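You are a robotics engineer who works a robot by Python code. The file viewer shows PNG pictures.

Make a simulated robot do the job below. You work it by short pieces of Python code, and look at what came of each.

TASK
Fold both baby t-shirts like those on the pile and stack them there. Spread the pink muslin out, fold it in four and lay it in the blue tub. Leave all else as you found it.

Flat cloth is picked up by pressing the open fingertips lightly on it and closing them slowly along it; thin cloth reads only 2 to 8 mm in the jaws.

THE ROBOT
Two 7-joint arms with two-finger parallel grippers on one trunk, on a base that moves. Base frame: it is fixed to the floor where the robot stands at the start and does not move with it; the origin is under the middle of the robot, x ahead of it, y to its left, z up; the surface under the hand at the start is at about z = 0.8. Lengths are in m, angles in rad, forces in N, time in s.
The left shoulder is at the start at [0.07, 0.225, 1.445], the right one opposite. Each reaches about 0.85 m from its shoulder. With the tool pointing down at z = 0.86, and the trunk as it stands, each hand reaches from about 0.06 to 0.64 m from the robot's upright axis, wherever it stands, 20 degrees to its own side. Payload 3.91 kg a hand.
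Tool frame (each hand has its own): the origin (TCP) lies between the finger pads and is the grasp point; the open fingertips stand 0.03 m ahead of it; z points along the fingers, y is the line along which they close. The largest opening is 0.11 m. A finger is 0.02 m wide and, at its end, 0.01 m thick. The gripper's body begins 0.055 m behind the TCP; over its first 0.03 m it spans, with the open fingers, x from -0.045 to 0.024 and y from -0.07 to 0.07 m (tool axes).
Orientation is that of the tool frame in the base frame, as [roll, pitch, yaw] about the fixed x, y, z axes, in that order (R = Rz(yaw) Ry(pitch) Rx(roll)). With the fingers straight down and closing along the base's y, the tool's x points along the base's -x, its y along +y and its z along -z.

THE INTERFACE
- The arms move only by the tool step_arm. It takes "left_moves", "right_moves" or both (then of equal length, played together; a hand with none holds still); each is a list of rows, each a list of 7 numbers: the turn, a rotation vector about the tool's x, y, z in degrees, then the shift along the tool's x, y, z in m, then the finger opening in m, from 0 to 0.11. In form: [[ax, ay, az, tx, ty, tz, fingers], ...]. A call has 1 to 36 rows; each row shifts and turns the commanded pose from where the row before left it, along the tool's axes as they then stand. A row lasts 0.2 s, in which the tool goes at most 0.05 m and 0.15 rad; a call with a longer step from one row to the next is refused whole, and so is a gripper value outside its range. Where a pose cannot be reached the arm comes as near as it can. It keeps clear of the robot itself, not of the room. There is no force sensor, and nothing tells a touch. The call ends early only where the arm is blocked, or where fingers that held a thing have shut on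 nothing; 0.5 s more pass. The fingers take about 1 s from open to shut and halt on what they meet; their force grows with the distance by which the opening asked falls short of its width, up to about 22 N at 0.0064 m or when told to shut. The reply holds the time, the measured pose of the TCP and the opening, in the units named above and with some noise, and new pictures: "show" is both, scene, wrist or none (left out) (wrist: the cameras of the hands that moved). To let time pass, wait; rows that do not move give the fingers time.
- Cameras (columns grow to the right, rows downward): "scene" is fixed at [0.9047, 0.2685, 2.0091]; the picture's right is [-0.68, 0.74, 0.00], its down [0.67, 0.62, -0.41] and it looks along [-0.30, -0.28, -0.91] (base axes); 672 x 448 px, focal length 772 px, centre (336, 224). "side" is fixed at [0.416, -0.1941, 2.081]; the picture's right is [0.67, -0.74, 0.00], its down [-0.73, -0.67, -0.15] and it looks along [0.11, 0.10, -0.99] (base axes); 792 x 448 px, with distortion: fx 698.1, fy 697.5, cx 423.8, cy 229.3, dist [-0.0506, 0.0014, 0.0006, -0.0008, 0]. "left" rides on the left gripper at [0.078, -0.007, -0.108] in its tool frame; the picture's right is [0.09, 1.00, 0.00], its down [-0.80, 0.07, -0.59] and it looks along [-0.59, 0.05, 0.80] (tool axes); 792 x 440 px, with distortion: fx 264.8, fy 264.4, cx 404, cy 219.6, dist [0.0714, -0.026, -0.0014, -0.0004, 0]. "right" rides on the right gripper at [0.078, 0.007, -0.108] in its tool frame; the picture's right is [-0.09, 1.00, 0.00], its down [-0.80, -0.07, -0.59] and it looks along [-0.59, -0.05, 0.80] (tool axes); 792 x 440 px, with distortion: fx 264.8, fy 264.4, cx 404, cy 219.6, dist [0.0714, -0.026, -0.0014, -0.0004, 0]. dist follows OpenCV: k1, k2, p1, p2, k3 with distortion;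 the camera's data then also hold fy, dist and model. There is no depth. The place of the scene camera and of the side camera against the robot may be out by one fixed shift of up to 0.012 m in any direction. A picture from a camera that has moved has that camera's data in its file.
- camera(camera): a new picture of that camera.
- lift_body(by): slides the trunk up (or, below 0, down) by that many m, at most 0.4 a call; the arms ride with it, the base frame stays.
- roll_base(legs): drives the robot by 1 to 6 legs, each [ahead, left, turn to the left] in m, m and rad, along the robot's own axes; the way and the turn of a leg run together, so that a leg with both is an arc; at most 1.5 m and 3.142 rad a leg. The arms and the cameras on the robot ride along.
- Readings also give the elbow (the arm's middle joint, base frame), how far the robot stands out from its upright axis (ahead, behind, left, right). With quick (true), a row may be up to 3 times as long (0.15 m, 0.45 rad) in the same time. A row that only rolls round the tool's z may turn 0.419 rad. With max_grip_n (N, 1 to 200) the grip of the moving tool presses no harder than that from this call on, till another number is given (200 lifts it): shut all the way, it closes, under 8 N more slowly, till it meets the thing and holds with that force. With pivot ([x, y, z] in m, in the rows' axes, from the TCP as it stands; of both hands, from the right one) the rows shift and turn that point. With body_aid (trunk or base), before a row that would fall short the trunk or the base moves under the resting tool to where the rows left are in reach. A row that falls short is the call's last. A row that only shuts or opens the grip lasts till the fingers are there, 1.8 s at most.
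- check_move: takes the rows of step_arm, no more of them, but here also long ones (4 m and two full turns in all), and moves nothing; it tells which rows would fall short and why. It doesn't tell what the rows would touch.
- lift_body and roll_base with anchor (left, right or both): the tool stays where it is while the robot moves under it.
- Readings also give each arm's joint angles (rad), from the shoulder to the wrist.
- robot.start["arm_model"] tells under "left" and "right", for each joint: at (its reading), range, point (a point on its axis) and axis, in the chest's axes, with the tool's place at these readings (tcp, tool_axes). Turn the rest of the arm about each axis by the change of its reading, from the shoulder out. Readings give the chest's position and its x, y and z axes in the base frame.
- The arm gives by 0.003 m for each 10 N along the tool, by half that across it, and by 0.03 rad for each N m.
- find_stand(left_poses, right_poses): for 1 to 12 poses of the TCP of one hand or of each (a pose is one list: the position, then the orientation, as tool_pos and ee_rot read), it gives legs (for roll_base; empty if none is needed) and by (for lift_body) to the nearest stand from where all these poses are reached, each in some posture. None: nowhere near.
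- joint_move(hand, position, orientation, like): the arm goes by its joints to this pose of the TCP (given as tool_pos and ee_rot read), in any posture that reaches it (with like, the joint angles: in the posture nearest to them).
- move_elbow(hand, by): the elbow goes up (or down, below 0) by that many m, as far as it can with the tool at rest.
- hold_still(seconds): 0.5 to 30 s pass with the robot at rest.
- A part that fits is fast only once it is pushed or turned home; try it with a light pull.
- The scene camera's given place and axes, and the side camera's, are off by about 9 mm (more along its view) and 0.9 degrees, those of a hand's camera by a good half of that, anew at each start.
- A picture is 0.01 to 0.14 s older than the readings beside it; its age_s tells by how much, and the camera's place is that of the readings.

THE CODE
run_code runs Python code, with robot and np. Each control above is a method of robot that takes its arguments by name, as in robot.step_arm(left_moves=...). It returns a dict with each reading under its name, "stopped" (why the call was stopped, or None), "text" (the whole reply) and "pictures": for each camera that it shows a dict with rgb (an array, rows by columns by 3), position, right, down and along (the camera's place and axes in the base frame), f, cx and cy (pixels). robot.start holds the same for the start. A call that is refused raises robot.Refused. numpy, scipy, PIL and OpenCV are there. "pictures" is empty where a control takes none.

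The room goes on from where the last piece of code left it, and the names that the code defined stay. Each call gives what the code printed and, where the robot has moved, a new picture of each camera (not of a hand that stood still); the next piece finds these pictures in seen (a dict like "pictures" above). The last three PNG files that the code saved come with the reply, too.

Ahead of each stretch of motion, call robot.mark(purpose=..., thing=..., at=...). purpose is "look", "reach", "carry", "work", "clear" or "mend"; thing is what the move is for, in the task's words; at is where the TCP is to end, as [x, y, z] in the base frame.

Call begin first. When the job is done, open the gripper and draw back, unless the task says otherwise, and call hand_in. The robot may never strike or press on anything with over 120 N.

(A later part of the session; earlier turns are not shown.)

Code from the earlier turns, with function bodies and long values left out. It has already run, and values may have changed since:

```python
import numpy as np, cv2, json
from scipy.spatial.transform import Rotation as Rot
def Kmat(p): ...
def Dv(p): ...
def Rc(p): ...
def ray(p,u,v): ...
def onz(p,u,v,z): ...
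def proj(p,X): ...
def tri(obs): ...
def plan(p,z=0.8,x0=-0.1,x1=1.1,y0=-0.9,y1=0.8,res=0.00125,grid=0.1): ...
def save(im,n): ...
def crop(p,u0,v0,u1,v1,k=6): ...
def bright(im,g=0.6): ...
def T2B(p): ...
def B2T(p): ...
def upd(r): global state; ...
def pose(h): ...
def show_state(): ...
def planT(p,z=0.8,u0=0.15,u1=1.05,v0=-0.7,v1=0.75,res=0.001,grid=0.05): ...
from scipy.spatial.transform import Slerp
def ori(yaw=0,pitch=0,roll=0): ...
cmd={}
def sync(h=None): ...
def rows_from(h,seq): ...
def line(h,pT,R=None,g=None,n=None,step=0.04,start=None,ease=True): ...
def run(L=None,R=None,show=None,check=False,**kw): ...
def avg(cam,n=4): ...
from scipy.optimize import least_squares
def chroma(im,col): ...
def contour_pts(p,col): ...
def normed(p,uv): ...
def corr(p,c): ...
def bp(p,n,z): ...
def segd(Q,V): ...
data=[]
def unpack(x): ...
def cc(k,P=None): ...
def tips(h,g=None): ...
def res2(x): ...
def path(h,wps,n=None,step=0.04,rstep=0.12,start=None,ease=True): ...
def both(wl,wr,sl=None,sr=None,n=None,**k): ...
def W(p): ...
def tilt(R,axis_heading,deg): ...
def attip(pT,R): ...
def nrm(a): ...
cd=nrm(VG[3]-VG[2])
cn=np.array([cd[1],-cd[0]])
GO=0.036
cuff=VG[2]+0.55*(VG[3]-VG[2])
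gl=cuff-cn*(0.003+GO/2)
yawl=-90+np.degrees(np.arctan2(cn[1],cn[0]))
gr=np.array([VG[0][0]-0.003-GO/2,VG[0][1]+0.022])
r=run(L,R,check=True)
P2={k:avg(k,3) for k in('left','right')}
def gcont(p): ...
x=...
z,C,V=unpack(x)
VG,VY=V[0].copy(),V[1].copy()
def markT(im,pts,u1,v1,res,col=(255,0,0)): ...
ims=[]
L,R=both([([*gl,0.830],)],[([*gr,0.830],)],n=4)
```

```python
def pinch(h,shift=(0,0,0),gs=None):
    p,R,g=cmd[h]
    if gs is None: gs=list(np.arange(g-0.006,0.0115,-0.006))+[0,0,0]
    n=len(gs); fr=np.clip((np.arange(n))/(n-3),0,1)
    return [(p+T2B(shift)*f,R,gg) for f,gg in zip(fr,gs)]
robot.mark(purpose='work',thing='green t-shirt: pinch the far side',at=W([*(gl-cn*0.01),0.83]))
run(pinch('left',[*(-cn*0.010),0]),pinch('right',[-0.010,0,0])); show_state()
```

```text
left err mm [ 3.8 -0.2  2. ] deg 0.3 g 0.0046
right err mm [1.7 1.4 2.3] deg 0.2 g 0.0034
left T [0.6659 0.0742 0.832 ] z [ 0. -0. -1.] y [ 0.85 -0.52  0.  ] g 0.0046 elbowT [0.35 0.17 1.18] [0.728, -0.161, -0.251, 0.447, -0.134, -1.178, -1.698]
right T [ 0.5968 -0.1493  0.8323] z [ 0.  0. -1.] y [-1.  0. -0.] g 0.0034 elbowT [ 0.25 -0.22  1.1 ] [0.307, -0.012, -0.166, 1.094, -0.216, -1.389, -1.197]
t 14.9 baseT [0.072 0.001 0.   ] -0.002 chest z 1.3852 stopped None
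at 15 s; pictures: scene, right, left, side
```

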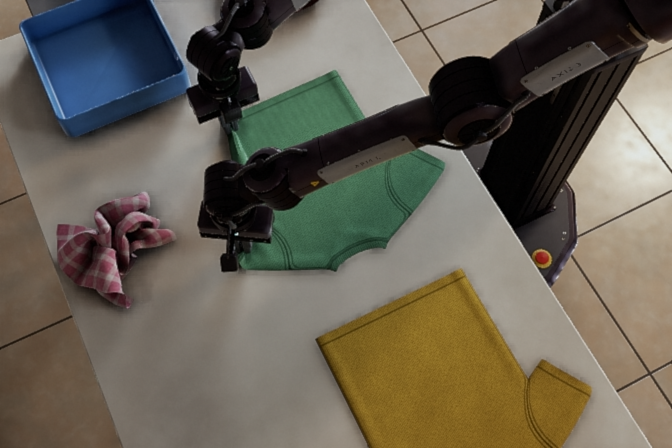

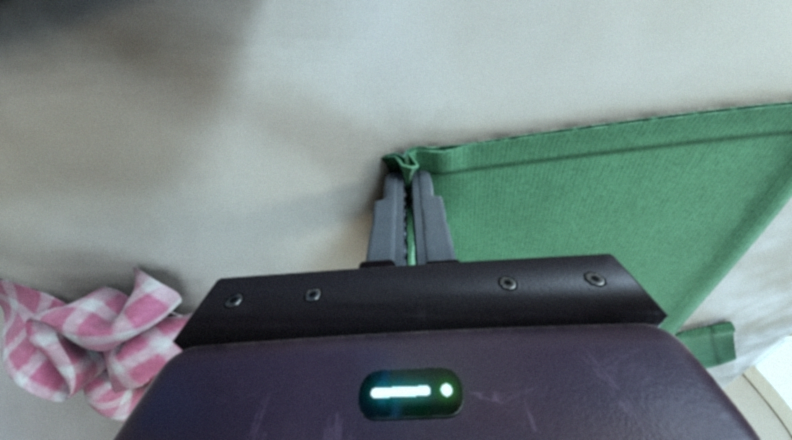

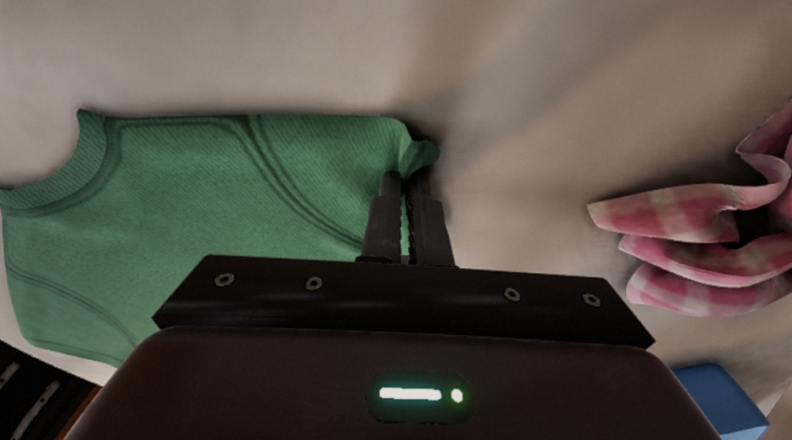

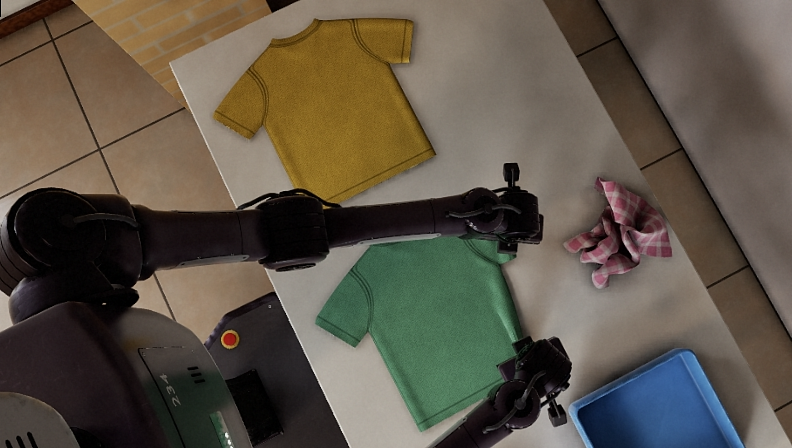

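```python
save(np.hstack([bright(crop(seen['left'],350,100,480,230,6),0.6),bright(crop(seen['right'],350,100,480,230,6),0.8)]),'a.png')
def pl2(u0,u1,v0,v1,res=0.0007,z=0.803,cams=('side','scene'),P=None,grid=0.02,g=0.8):
    return bright(np.hstack([planT(cc(k,P),z,u0,u1,v0,v1,res,grid) for k in cams]),g)
save(pl2(0.25,0.75,-0.24,0.24,0.0006,grid=0.05),'b.png')
```

```text
at 15 s; pictures: a.png, b.png
```

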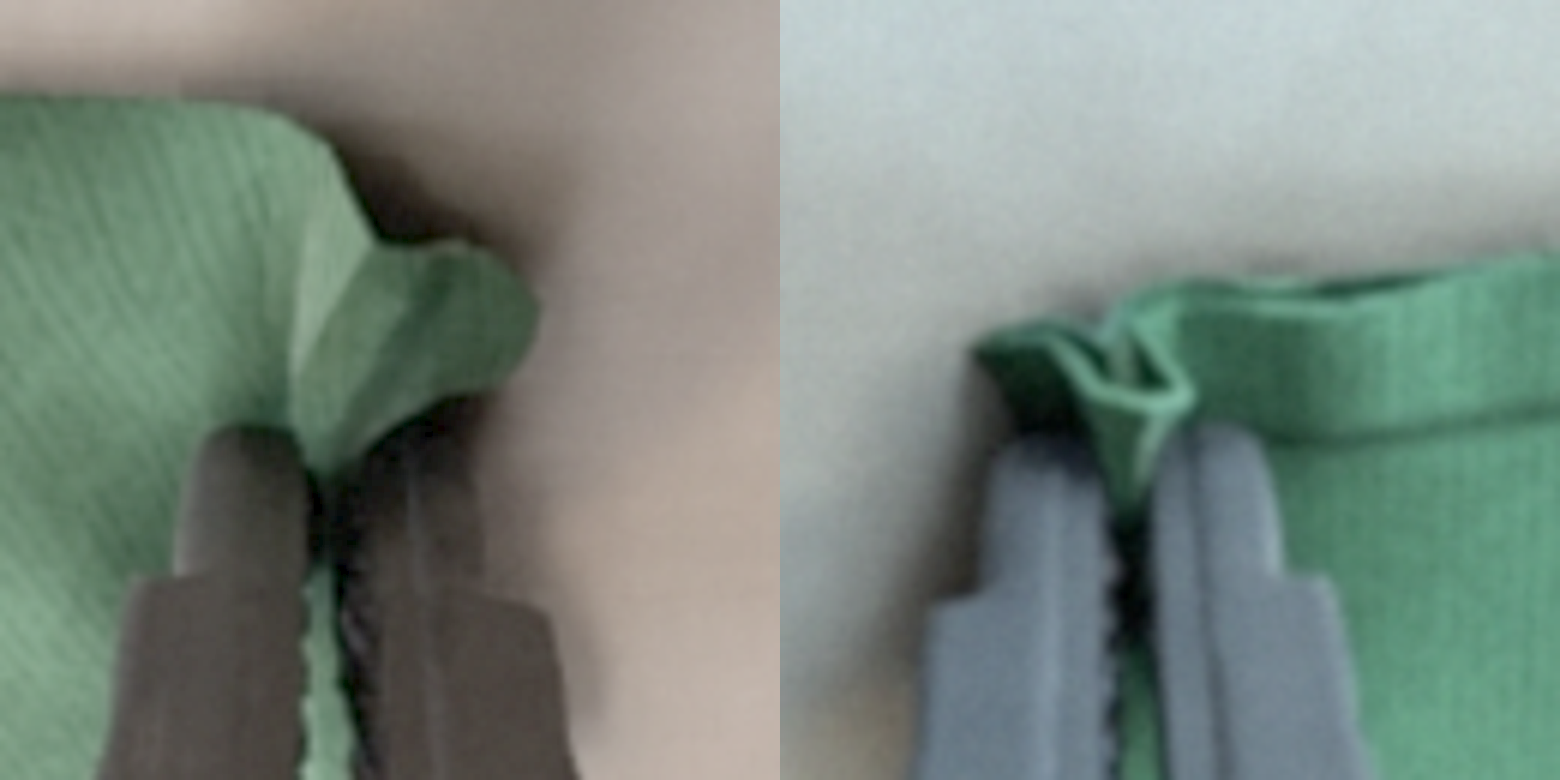

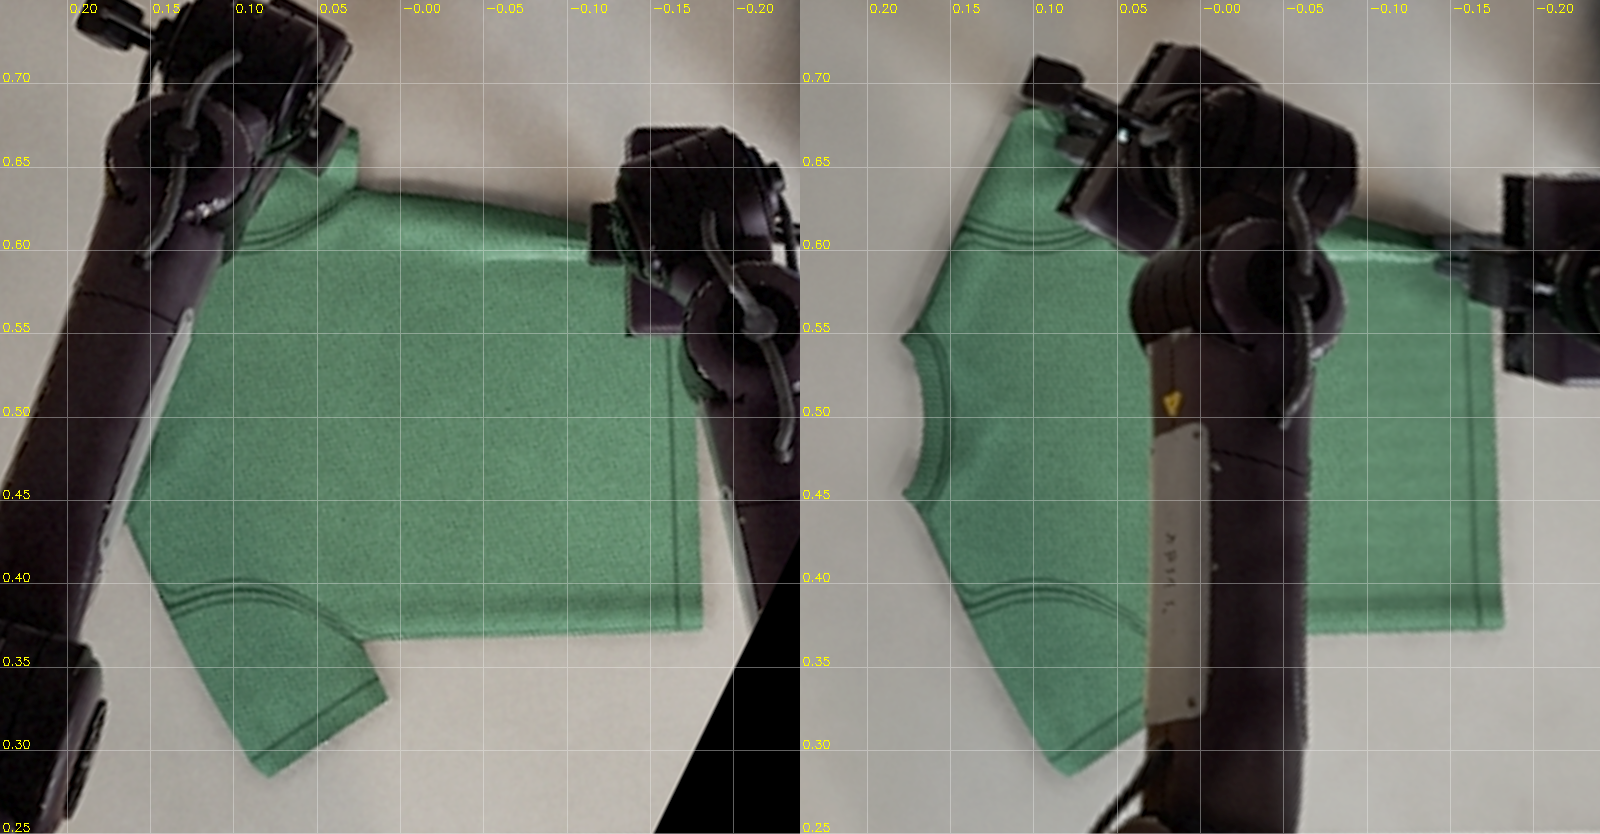

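```python
def tipnow(h):
    p,R,g=cmd[h]; return B2T(p+R.apply([0,0,0.03]))
def arc(h,end,height,R1,n,g=None,rot0=0.1,start=None):
    p,R0,g0=start or cmd[h]; a=B2T(p+R0.apply([0,0,0.03])); b=np.array(end,float); sl=Slerp([0,1],Rot.concatenate([R0,R1])); S=[]
    for i in range(1,n+1):
        t=i/n; t=0.6*t+0.4*(0.5-0.5*np.cos(np.pi*t)); ph=np.pi*t
        f=0.65*(0.5-0.5*np.cos(ph))+0.35*t
        q=a+(b-a)*f; q[2]=a[2]+(b[2]-a[2])*t+height*np.sin(ph)
        Rm=sl(np.clip((t-rot0)/(1-rot0),0,1)); S.append((T2B(attip(q,Rm)),Rm,g0 if g is None else g))
    return S
RL=tilt(ori(-59),31,45); RR=tilt(ori(90),0,45)
L=arc('left',[0.474,0.074,0.819],0.08,RL,18); R=arc('right',[0.550,-0.151,0.818],0.023,RR,18)
r=run(L,R,check=True)
if 'short' not in r['text']:
    robot.mark(purpose='work',thing='green t-shirt: fold the far side in',at=[float(a) for a in L[-1][0]])
    run(L,R); show_state()
```

```text
every row is in reach
left err mm [-0.4  0.9 -0.2] deg 0.3 g 0.0036
right err mm [0.8 1.3 0.1] deg 0.1 g 0.0034
left T [0.4555 0.064  0.84  ] z [ 0.61  0.36 -0.71] y [0.6  0.36 0.71] g 0.0036 elbowT [0.28 0.27 1.12] [0.494, 0.204, -1.868, 1.306, 1.311, -1.419, -0.531]
right T [ 0.5295 -0.1497  0.8393] z [ 0.71  0.   -0.71] y [-0.71 -0.   -0.71] g 0.0034 elbowT [ 0.11 -0.32  1.1 ] [-0.169, 0.363, -0.637, 1.595, 0.396, -0.59, -1.147]
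t 19.8 baseT [0.072 0.001 0.   ] -0.002 chest z 1.385 stopped None
at 20 s; pictures: scene, right, left, side
```

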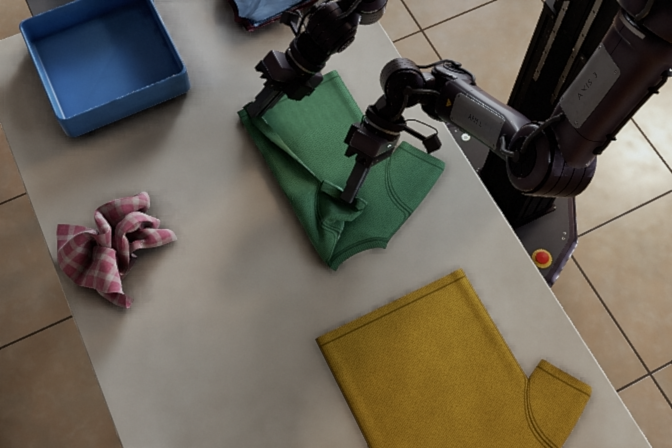

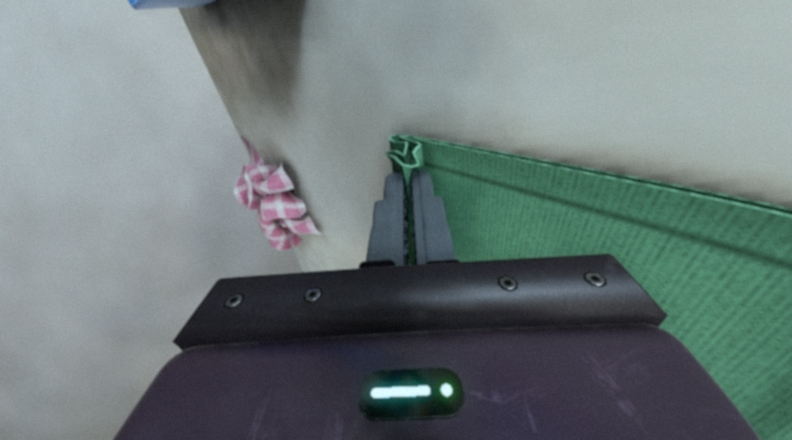

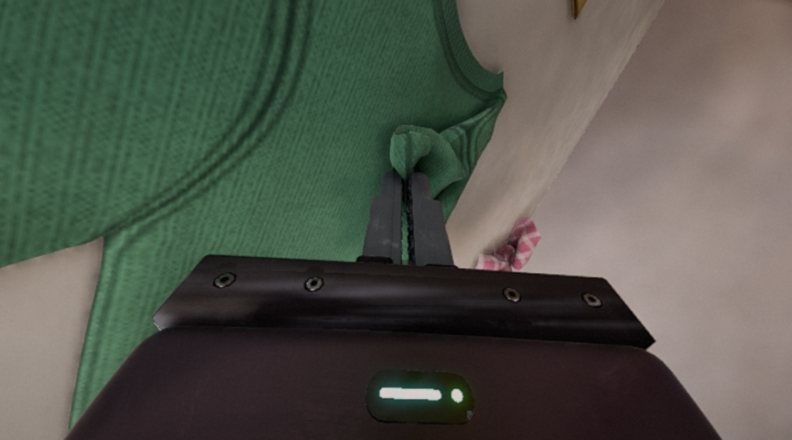

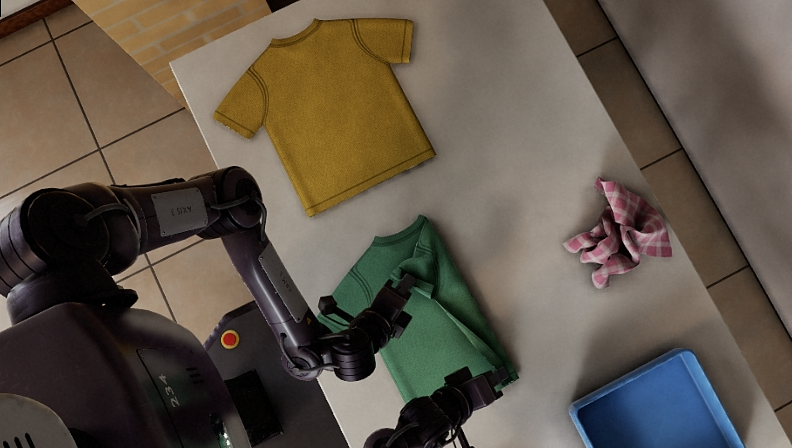

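```python
save(np.hstack([bright(crop(seen['left'],370,60,520,210,5),0.6),bright(crop(seen['right'],350,100,475,225,6),0.8)]),'a.png')
save(pl2(0.25,0.65,-0.24,0.24,0.0006,grid=0.05),'b.png')
```

```text
at 20 s; pictures: a.png, b.png
```

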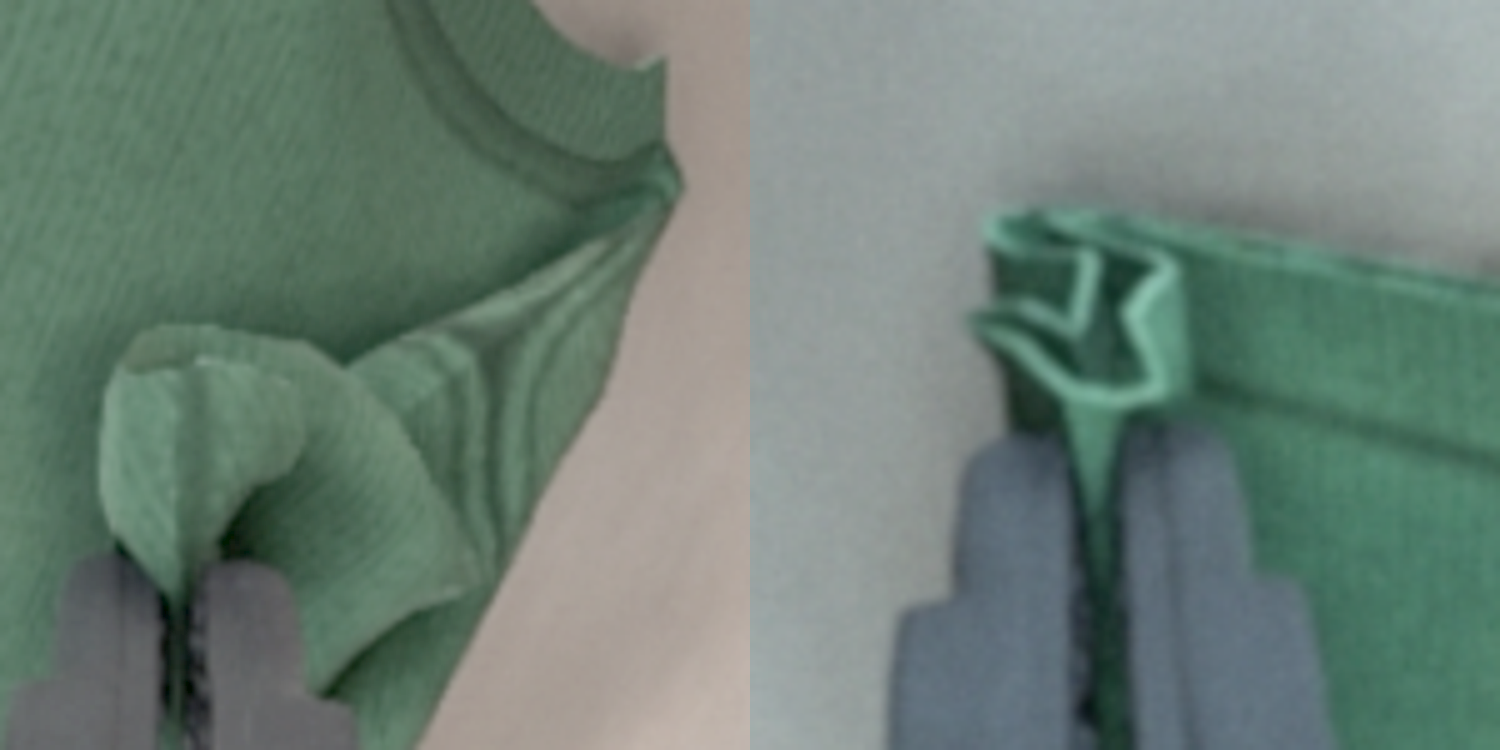

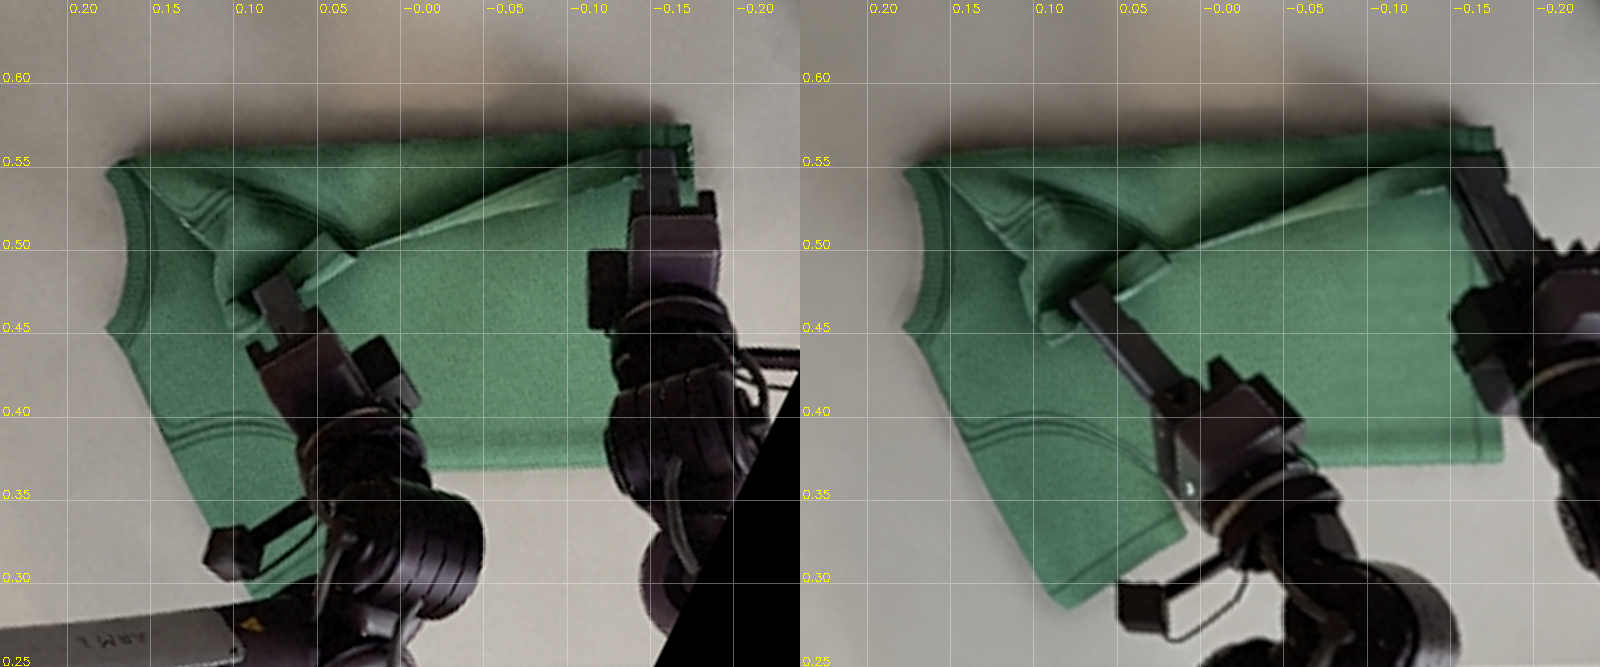

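```python
L=line('left',attip([0.494,0.082,0.816],RL),n=4)
run(L); 
P={k:robot.camera(camera=k)['pictures'][k] for k in('side','scene')}
save(pl2(0.25,0.65,-0.24,0.24,0.0006,grid=0.05,P=P),'b.png')
```

```text
left err mm [-0.9  1.1 -0.5] deg 0.3 g 0.0036
at 23 s; pictures: scene, left, side, b.png
```

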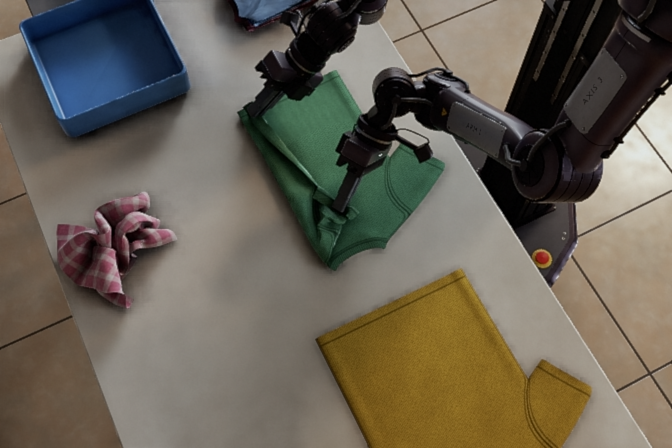

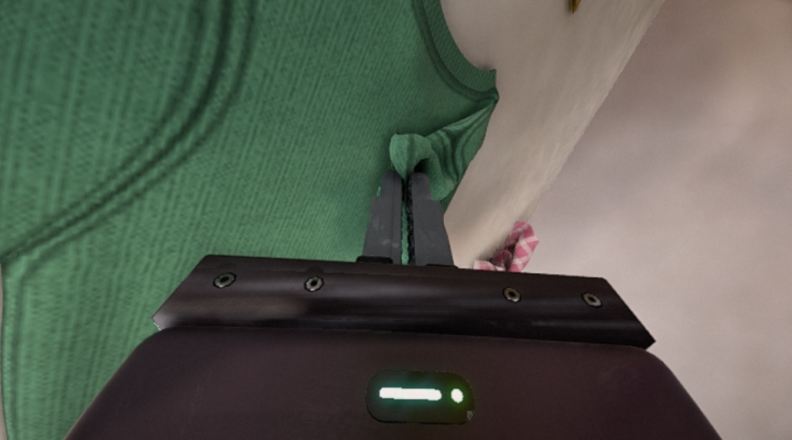

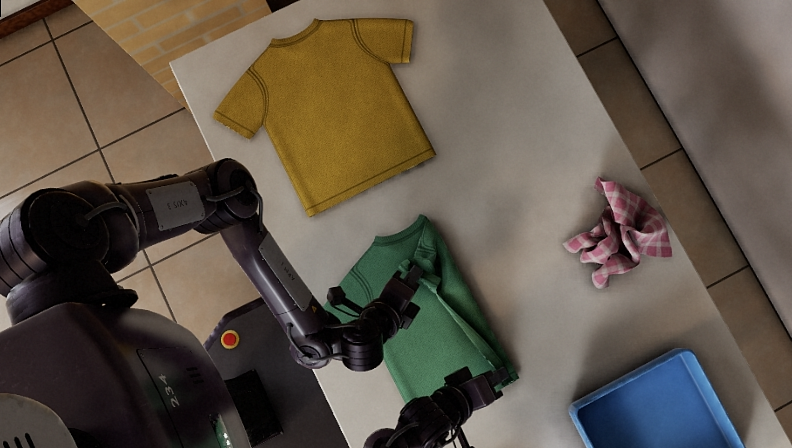

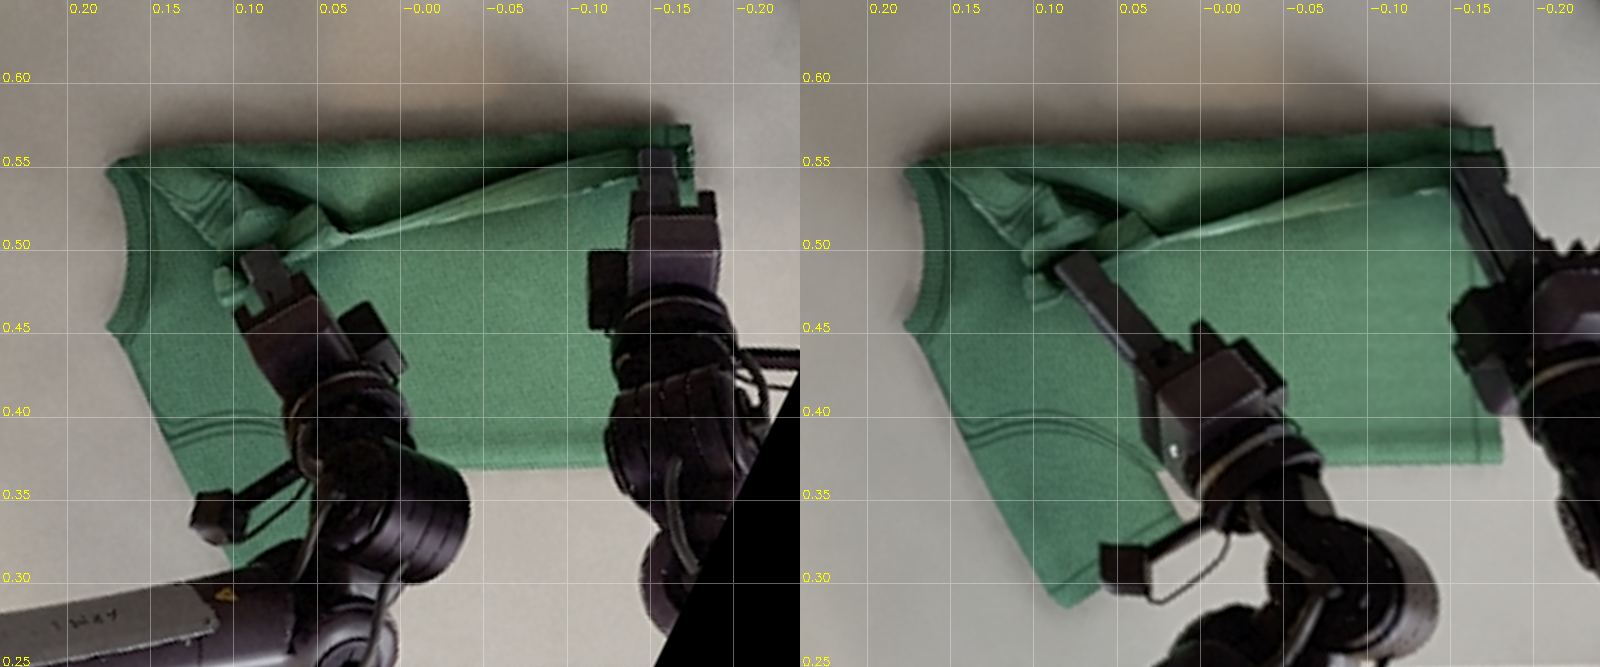

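```python
robot.mark(purpose='clear',thing='green t-shirt: let go of the far side',at=W([0.40,0.04,0.89]))
dl=np.array([-0.854,-0.52,0]); dr=np.array([-1,0,0.])
def seq(h,items):
    return [(T2B(attip(q,R)),R,g) for q,R,g in items]
a=np.array([0.476,0.078,0.817]); b=np.array([0.547,-0.151,0.817]); up=np.array([0,0,1.])
L=seq('left',[([0.488,0.081,0.817],RL,0),([0.480,0.079,0.817],RL,0),(a,RL,0.024),(a+up*0.002,RL,0.024),(a+up*0.005,RL,0.024),(a+dl*0.006+up*0.006,RL,0.024),(a+dl*0.018+up*0.007,RL,0.024),(a+dl*0.033+up*0.010,RL,0.024),(a+dl*0.048+up*0.02,RL,0.03),(a+dl*0.06+up*0.04,RL,0.03)])
R=seq('right',[([0.549,-0.151,0.818],RR,0),(b,RR,0),(b,RR,0.024),(b+up*0.002,RR,0.024),(b+up*0.005,RR,0.024),(b+dr*0.006+up*0.006,RR,0.024),(b+dr*0.018+up*0.007,RR,0.024),(b+dr*0.033+up*0.010,RR,0.024),(b+dr*0.048+up*0.02,RR,0.03),(b+dr*0.06+up*0.04,RR,0.03)])
r=run(L,R,check=True)
if 'short' not in r['text']:
    run(L,R); show_state()
P={k:robot.camera(camera=k)['pictures'][k] for k in('side','scene')}
save(pl2(0.25,0.65,-0.24,0.24,0.0006,grid=0.05,P=P),'b.png')
```

```text
every row is in reach
left err mm [-0.3  0.9 -0.4] deg 0.2 g 0.0295
right err mm [ 1.2  1.1 -0.3] deg 0.2 g 0.0302
left T [0.4063 0.0368 0.8778] z [ 0.61  0.36 -0.71] y [0.61 0.36 0.71] g 0.0295 elbowT [0.33 0.29 1.16] [0.738, 0.276, -2.03, 1.653, 0.382, -1.738, 0.471]
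right T [ 0.467  -0.1499  0.8779] z [ 0.7   0.   -0.71] y [-0.71  0.   -0.7 ] g 0.0302 elbowT [ 0.06 -0.35  1.12] [-0.347, 0.466, -0.677, 1.857, 0.546, -0.641, -1.222]
t 27.6 baseT [0.072 0.001 0.   ] -0.002 chest z 1.3849 stopped None
at 28 s; pictures: scene, right, left, side, b.png
```

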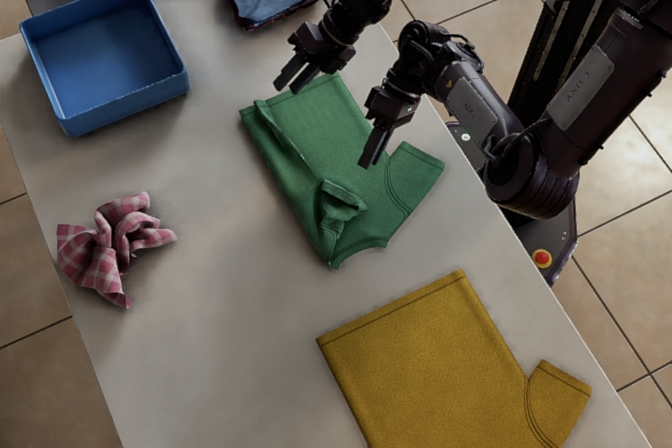

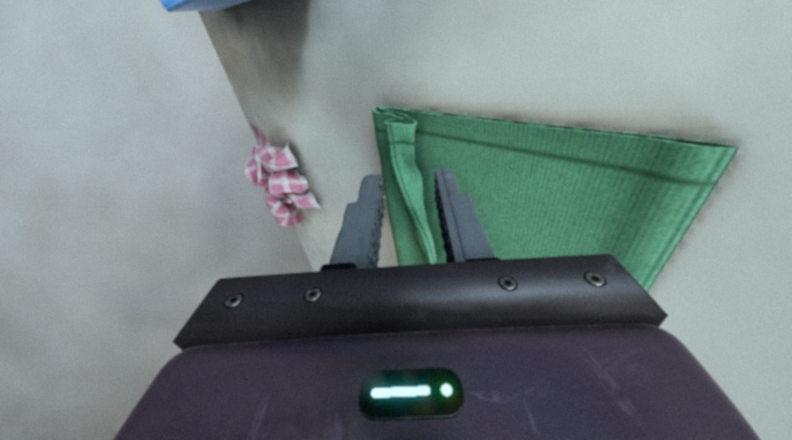

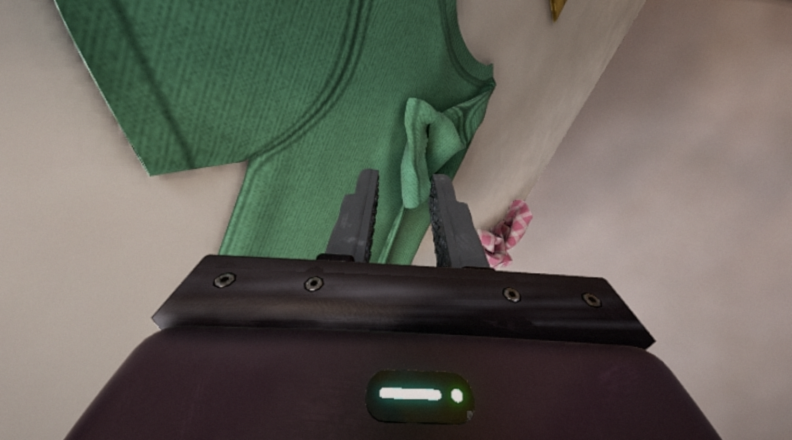

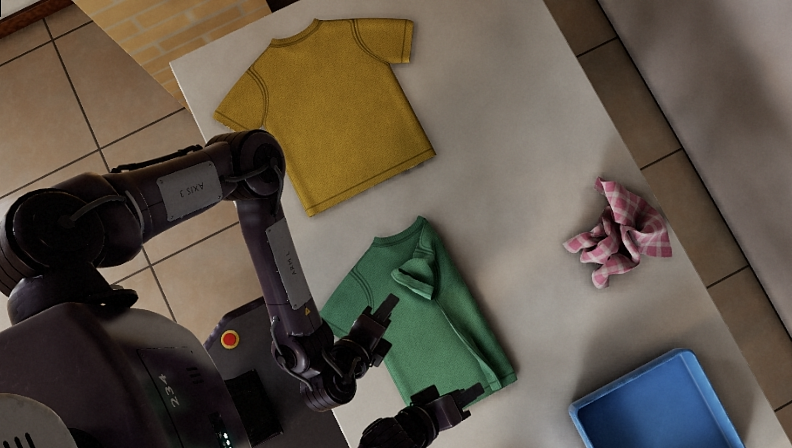

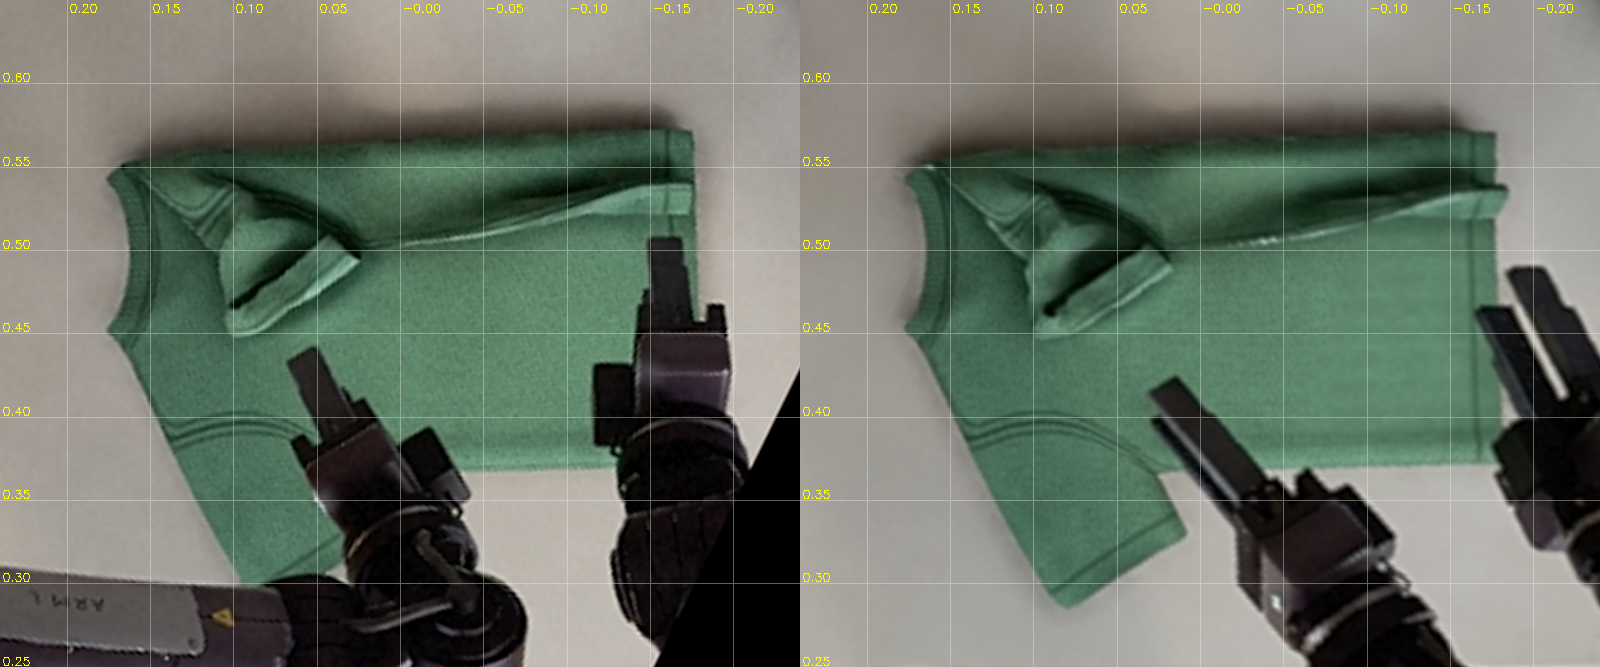

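```python
robot.mark(purpose='work',thing='green t-shirt: stroke the turned-up cuff and hem edge flat',at=W([0.445,0.042,0.85]))
RL0=ori(-56); RR0=ori(90); d=np.array([-0.83,-0.56,0])
a=np.array([0.503,0.081,0.8]); b=np.array([0.556,-0.153,0.8])
def tp(q,R,g=None): return (attip(q,R),R,g)
L1,R1=both([tp(a+d*0.03+up*0.055,tilt(RL0,34,18),0.012),tp(a+up*0.038,RL0,0),tp(a+up*0.013,RL0,0)],[tp(b+dr*0.03+up*0.055,tilt(RR0,0,18),0.012),tp(b+up*0.038,RR0,0),tp(b+up*0.012,RR0,0)])
L2=seq('left',[(a+d*s_+up*h_,RL0,0) for s_,h_ in((0.006,0.012),(0.016,0.011),(0.028,0.011),(0.04,0.011),(0.052,0.011),(0.064,0.012),(0.078,0.02),(0.09,0.035))])
R2=seq('right',[(b+dr*s_+up*h_,RR0,0) for s_,h_ in((0.006,0.011),(0.016,0.010),(0.028,0.010),(0.04,0.010),(0.052,0.010),(0.064,0.011),(0.078,0.02),(0.09,0.035))])
r=run(L1+L2,R1+R2,check=True)
if 'short' not in r['text']:
    run(L1+L2,R1+R2); show_state()
def snap(): return {k:robot.camera(camera=k)['pictures'][k] for k in('side','scene')}
save(pl2(0.25,0.65,-0.24,0.24,0.0006,grid=0.05,P=snap()),'b.png')
```

```text
every row is in reach
left err mm [-0.2  0.9 -0.7] deg 0.1 g 0.0
right err mm [ 1.4  1.2 -0.3] deg 0.3 g 0.0
left T [0.4281 0.0315 0.8643] z [ 0.  0. -1.] y [0.83 0.56 0.  ] g 0.0 elbowT [0.13 0.23 1.08] [-0.096, 0.068, -0.599, 1.662, 0.019, -1.541, -0.396]
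right T [ 0.4674 -0.1518  0.8647] z [ 0.  0. -1.] y [-1. -0. -0.] g 0.0 elbowT [ 0.11 -0.23  1.09] [-0.148, 0.033, -0.182, 1.696, -0.197, -1.539, -1.194]
t 31.5 baseT [0.072 0.001 0.   ] -0.002 chest z 1.3849 stopped None
at 32 s; pictures: scene, right, left, side, b.png
```

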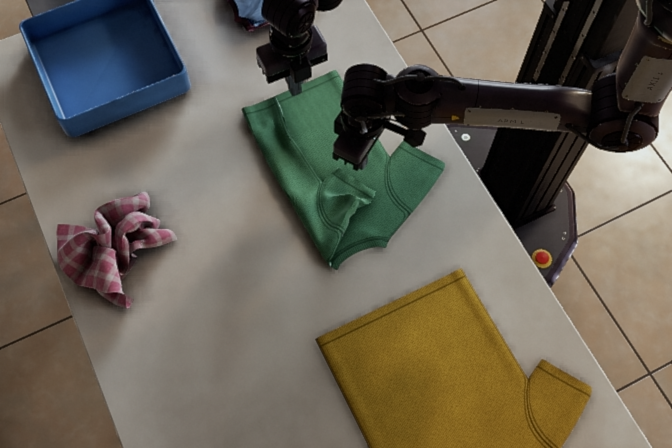

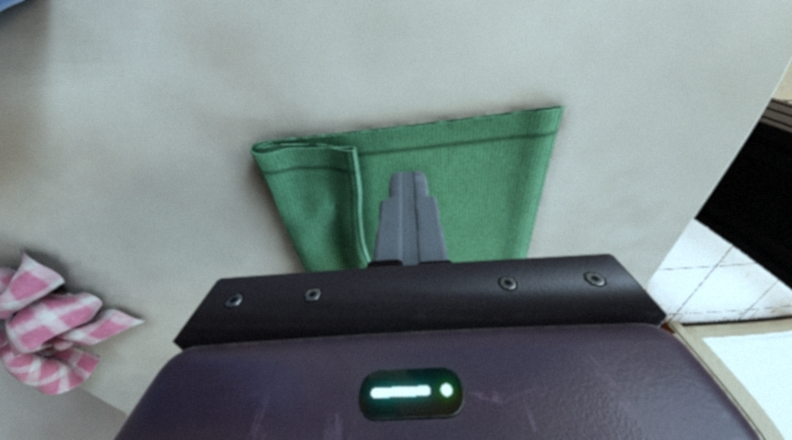

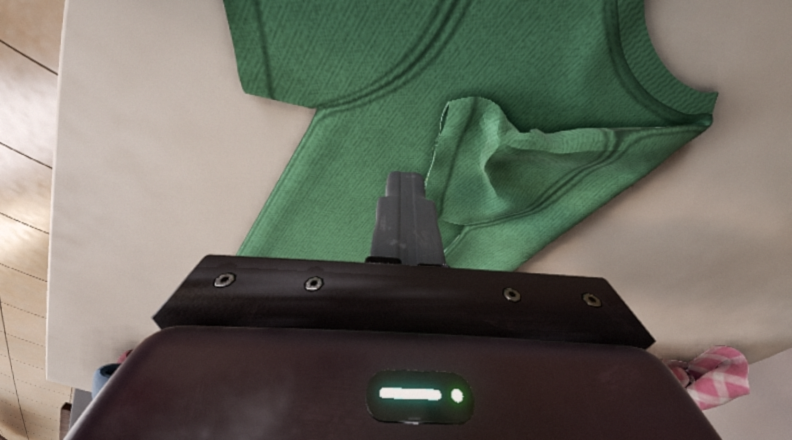

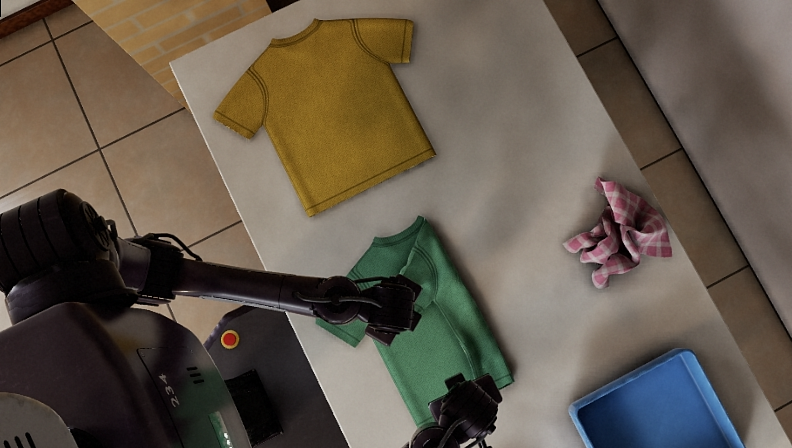

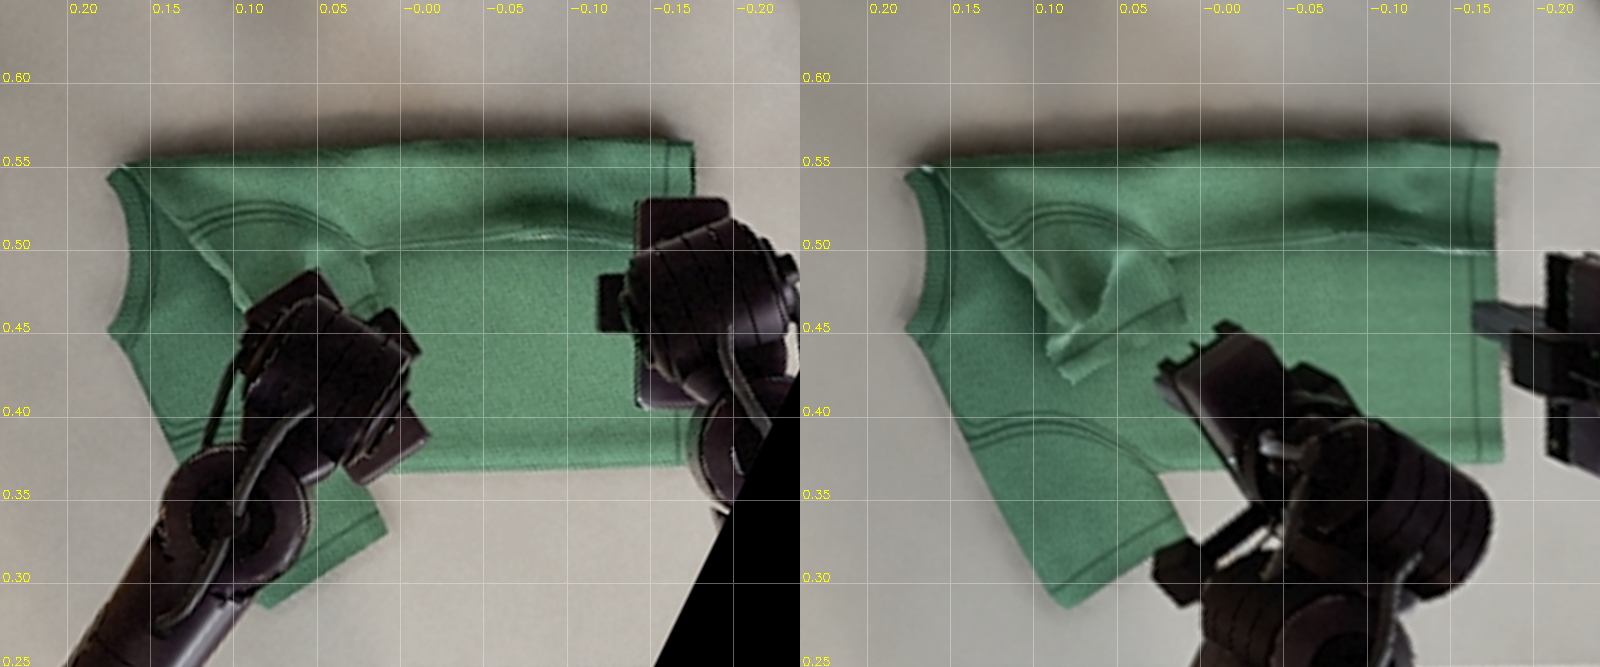

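```python
GO=0.029
c0=np.array([0.331,0.008]);c1=np.array([0.284,0.079]); cd=nrm(c1-c0); cn=np.array([-cd[1],cd[0]]); print(cn)
gl=c0+0.6*(c1-c0)-cn*(0.002+GO/2); gr=np.array([0.372+0.002+GO/2,-0.181+0.022])
robot.mark(purpose='reach',thing='green t-shirt, near sleeve and hem corner',at=W([*gl,0.83]))
L,R=both([([gl[0]+0.03,gl[1]-0.006,0.865],ori(-56.5),GO),([*gl,0.848],),([*gl,0.830],)],[([gr[0]+0.025,gr[1],0.865],ori(90),GO),([gr[0]-0.001,gr[1]-0.001,0.848],),([gr[0]-0.001,gr[1]-0.001,0.830],)],step=0.02)
r=run(L,R,check=True)
if 'short' not in r['text']:
    run(L,R); show_state()
```

```text
[-0.83385271 -0.55198701]
every row is in reach
left err mm [-0.1  0.9  2.3] deg 0.3 g 0.0283
right err mm [1.  1.4 2. ] deg 0.4 g 0.0278
left T [0.3164 0.0606 0.8323] z [ 0. -0. -1.] y [0.83 0.55 0.  ] g 0.0283 elbowT [0.06 0.3  1.11] [-0.342, 0.29, -0.705, 1.838, 0.063, -1.389, -0.295]
right T [ 0.3885 -0.1586  0.832 ] z [ 0.01  0.   -1.  ] y [-1.   -0.   -0.01] g 0.0278 elbowT [ 0.05 -0.26  1.1 ] [-0.372, 0.12, -0.218, 1.798, -0.194, -1.4, -1.138]
t 33.9 baseT [0.072 0.001 0.   ] -0.002 chest z 1.385 stopped None
at 34 s; pictures: scene, right, left, side
```

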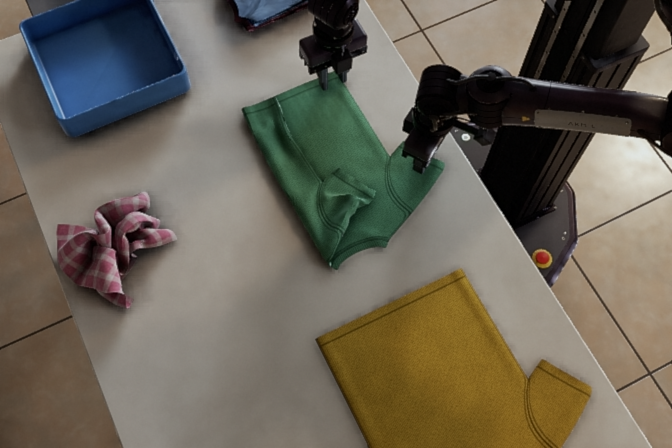

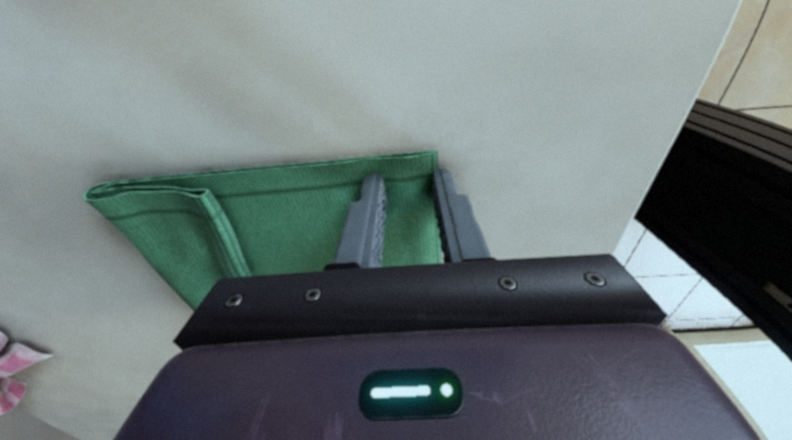

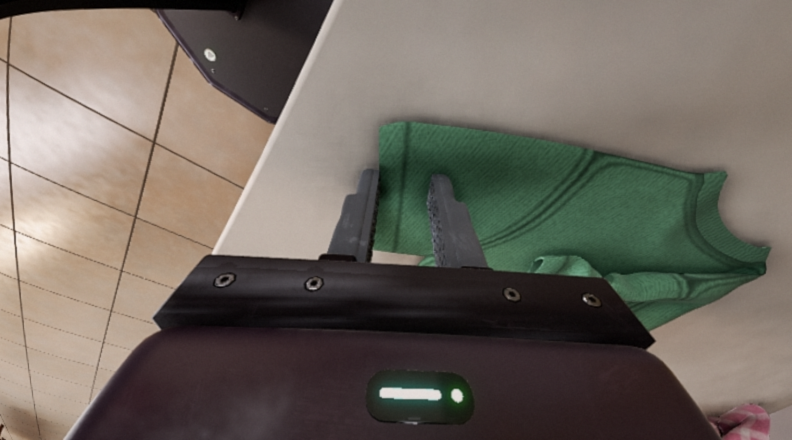

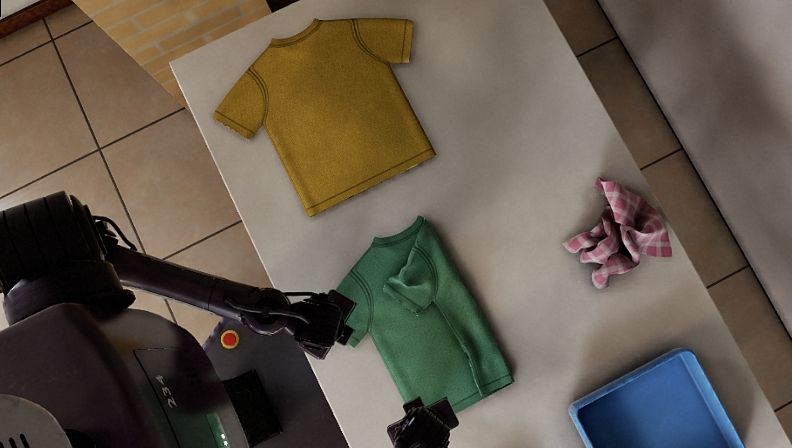

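```python
robot.mark(purpose='work',thing='green t-shirt: pinch the near side and fold it in',at=W([0.49,0.07,0.85]))
run(pinch('left',[*(-cn*0.011),0]),pinch('right',[0.011,0,0])); show_state()
for tl in(40,30):
    RL=tilt(ori(-122),147,tl); RR=tilt(ori(90),180,tl)
    L=arc('left',[0.492,0.074,0.825],0.068,RL,16); R=arc('right',[0.432,-0.158,0.817],0.017,RR,16)
    r=run(L,R,check=True)
```

```text
left err mm [-0.9  0.1  2.3] deg 0.4 g 0.0058
right err mm [1.3 1.4 2.2] deg 0.6 g 0.0029
left T [0.3249 0.0659 0.8323] z [ 0.01 -0.   -1.  ] y [0.83 0.55 0.  ] g 0.0058 elbowT [0.06 0.3  1.1 ] [-0.34, 0.278, -0.672, 1.833, 0.047, -1.389, -0.311]
right T [ 0.3998 -0.1586  0.8322] z [ 0.    0.01 -1.  ] y [-1.   -0.01 -0.  ] g 0.0029 elbowT [ 0.06 -0.25  1.1 ] [-0.337, 0.101, -0.206, 1.77, -0.204, -1.412, -1.147]
t 36.0 baseT [0.072 0.001 0.   ] -0.002 chest z 1.385 stopped None
left hand would fall short: row 13, 14, 15, 16 (row 13: joint 5 at its end (1 is at the shoulder); short by 0.006 m and 0.035 rad; another posture of the arm reaches the last pose; with body_aid the robot looks for a place from which the rows are in reach)
left hand would fall short: row 16 (row 16: the arm would meet the robot's body; short by 0.009 m and 0.052 rad; another posture of the arm reaches the last pose; with body_aid the robot looks for a place from which the rows are in reach)
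at 36 s; pictures: scene, right, left, side
```

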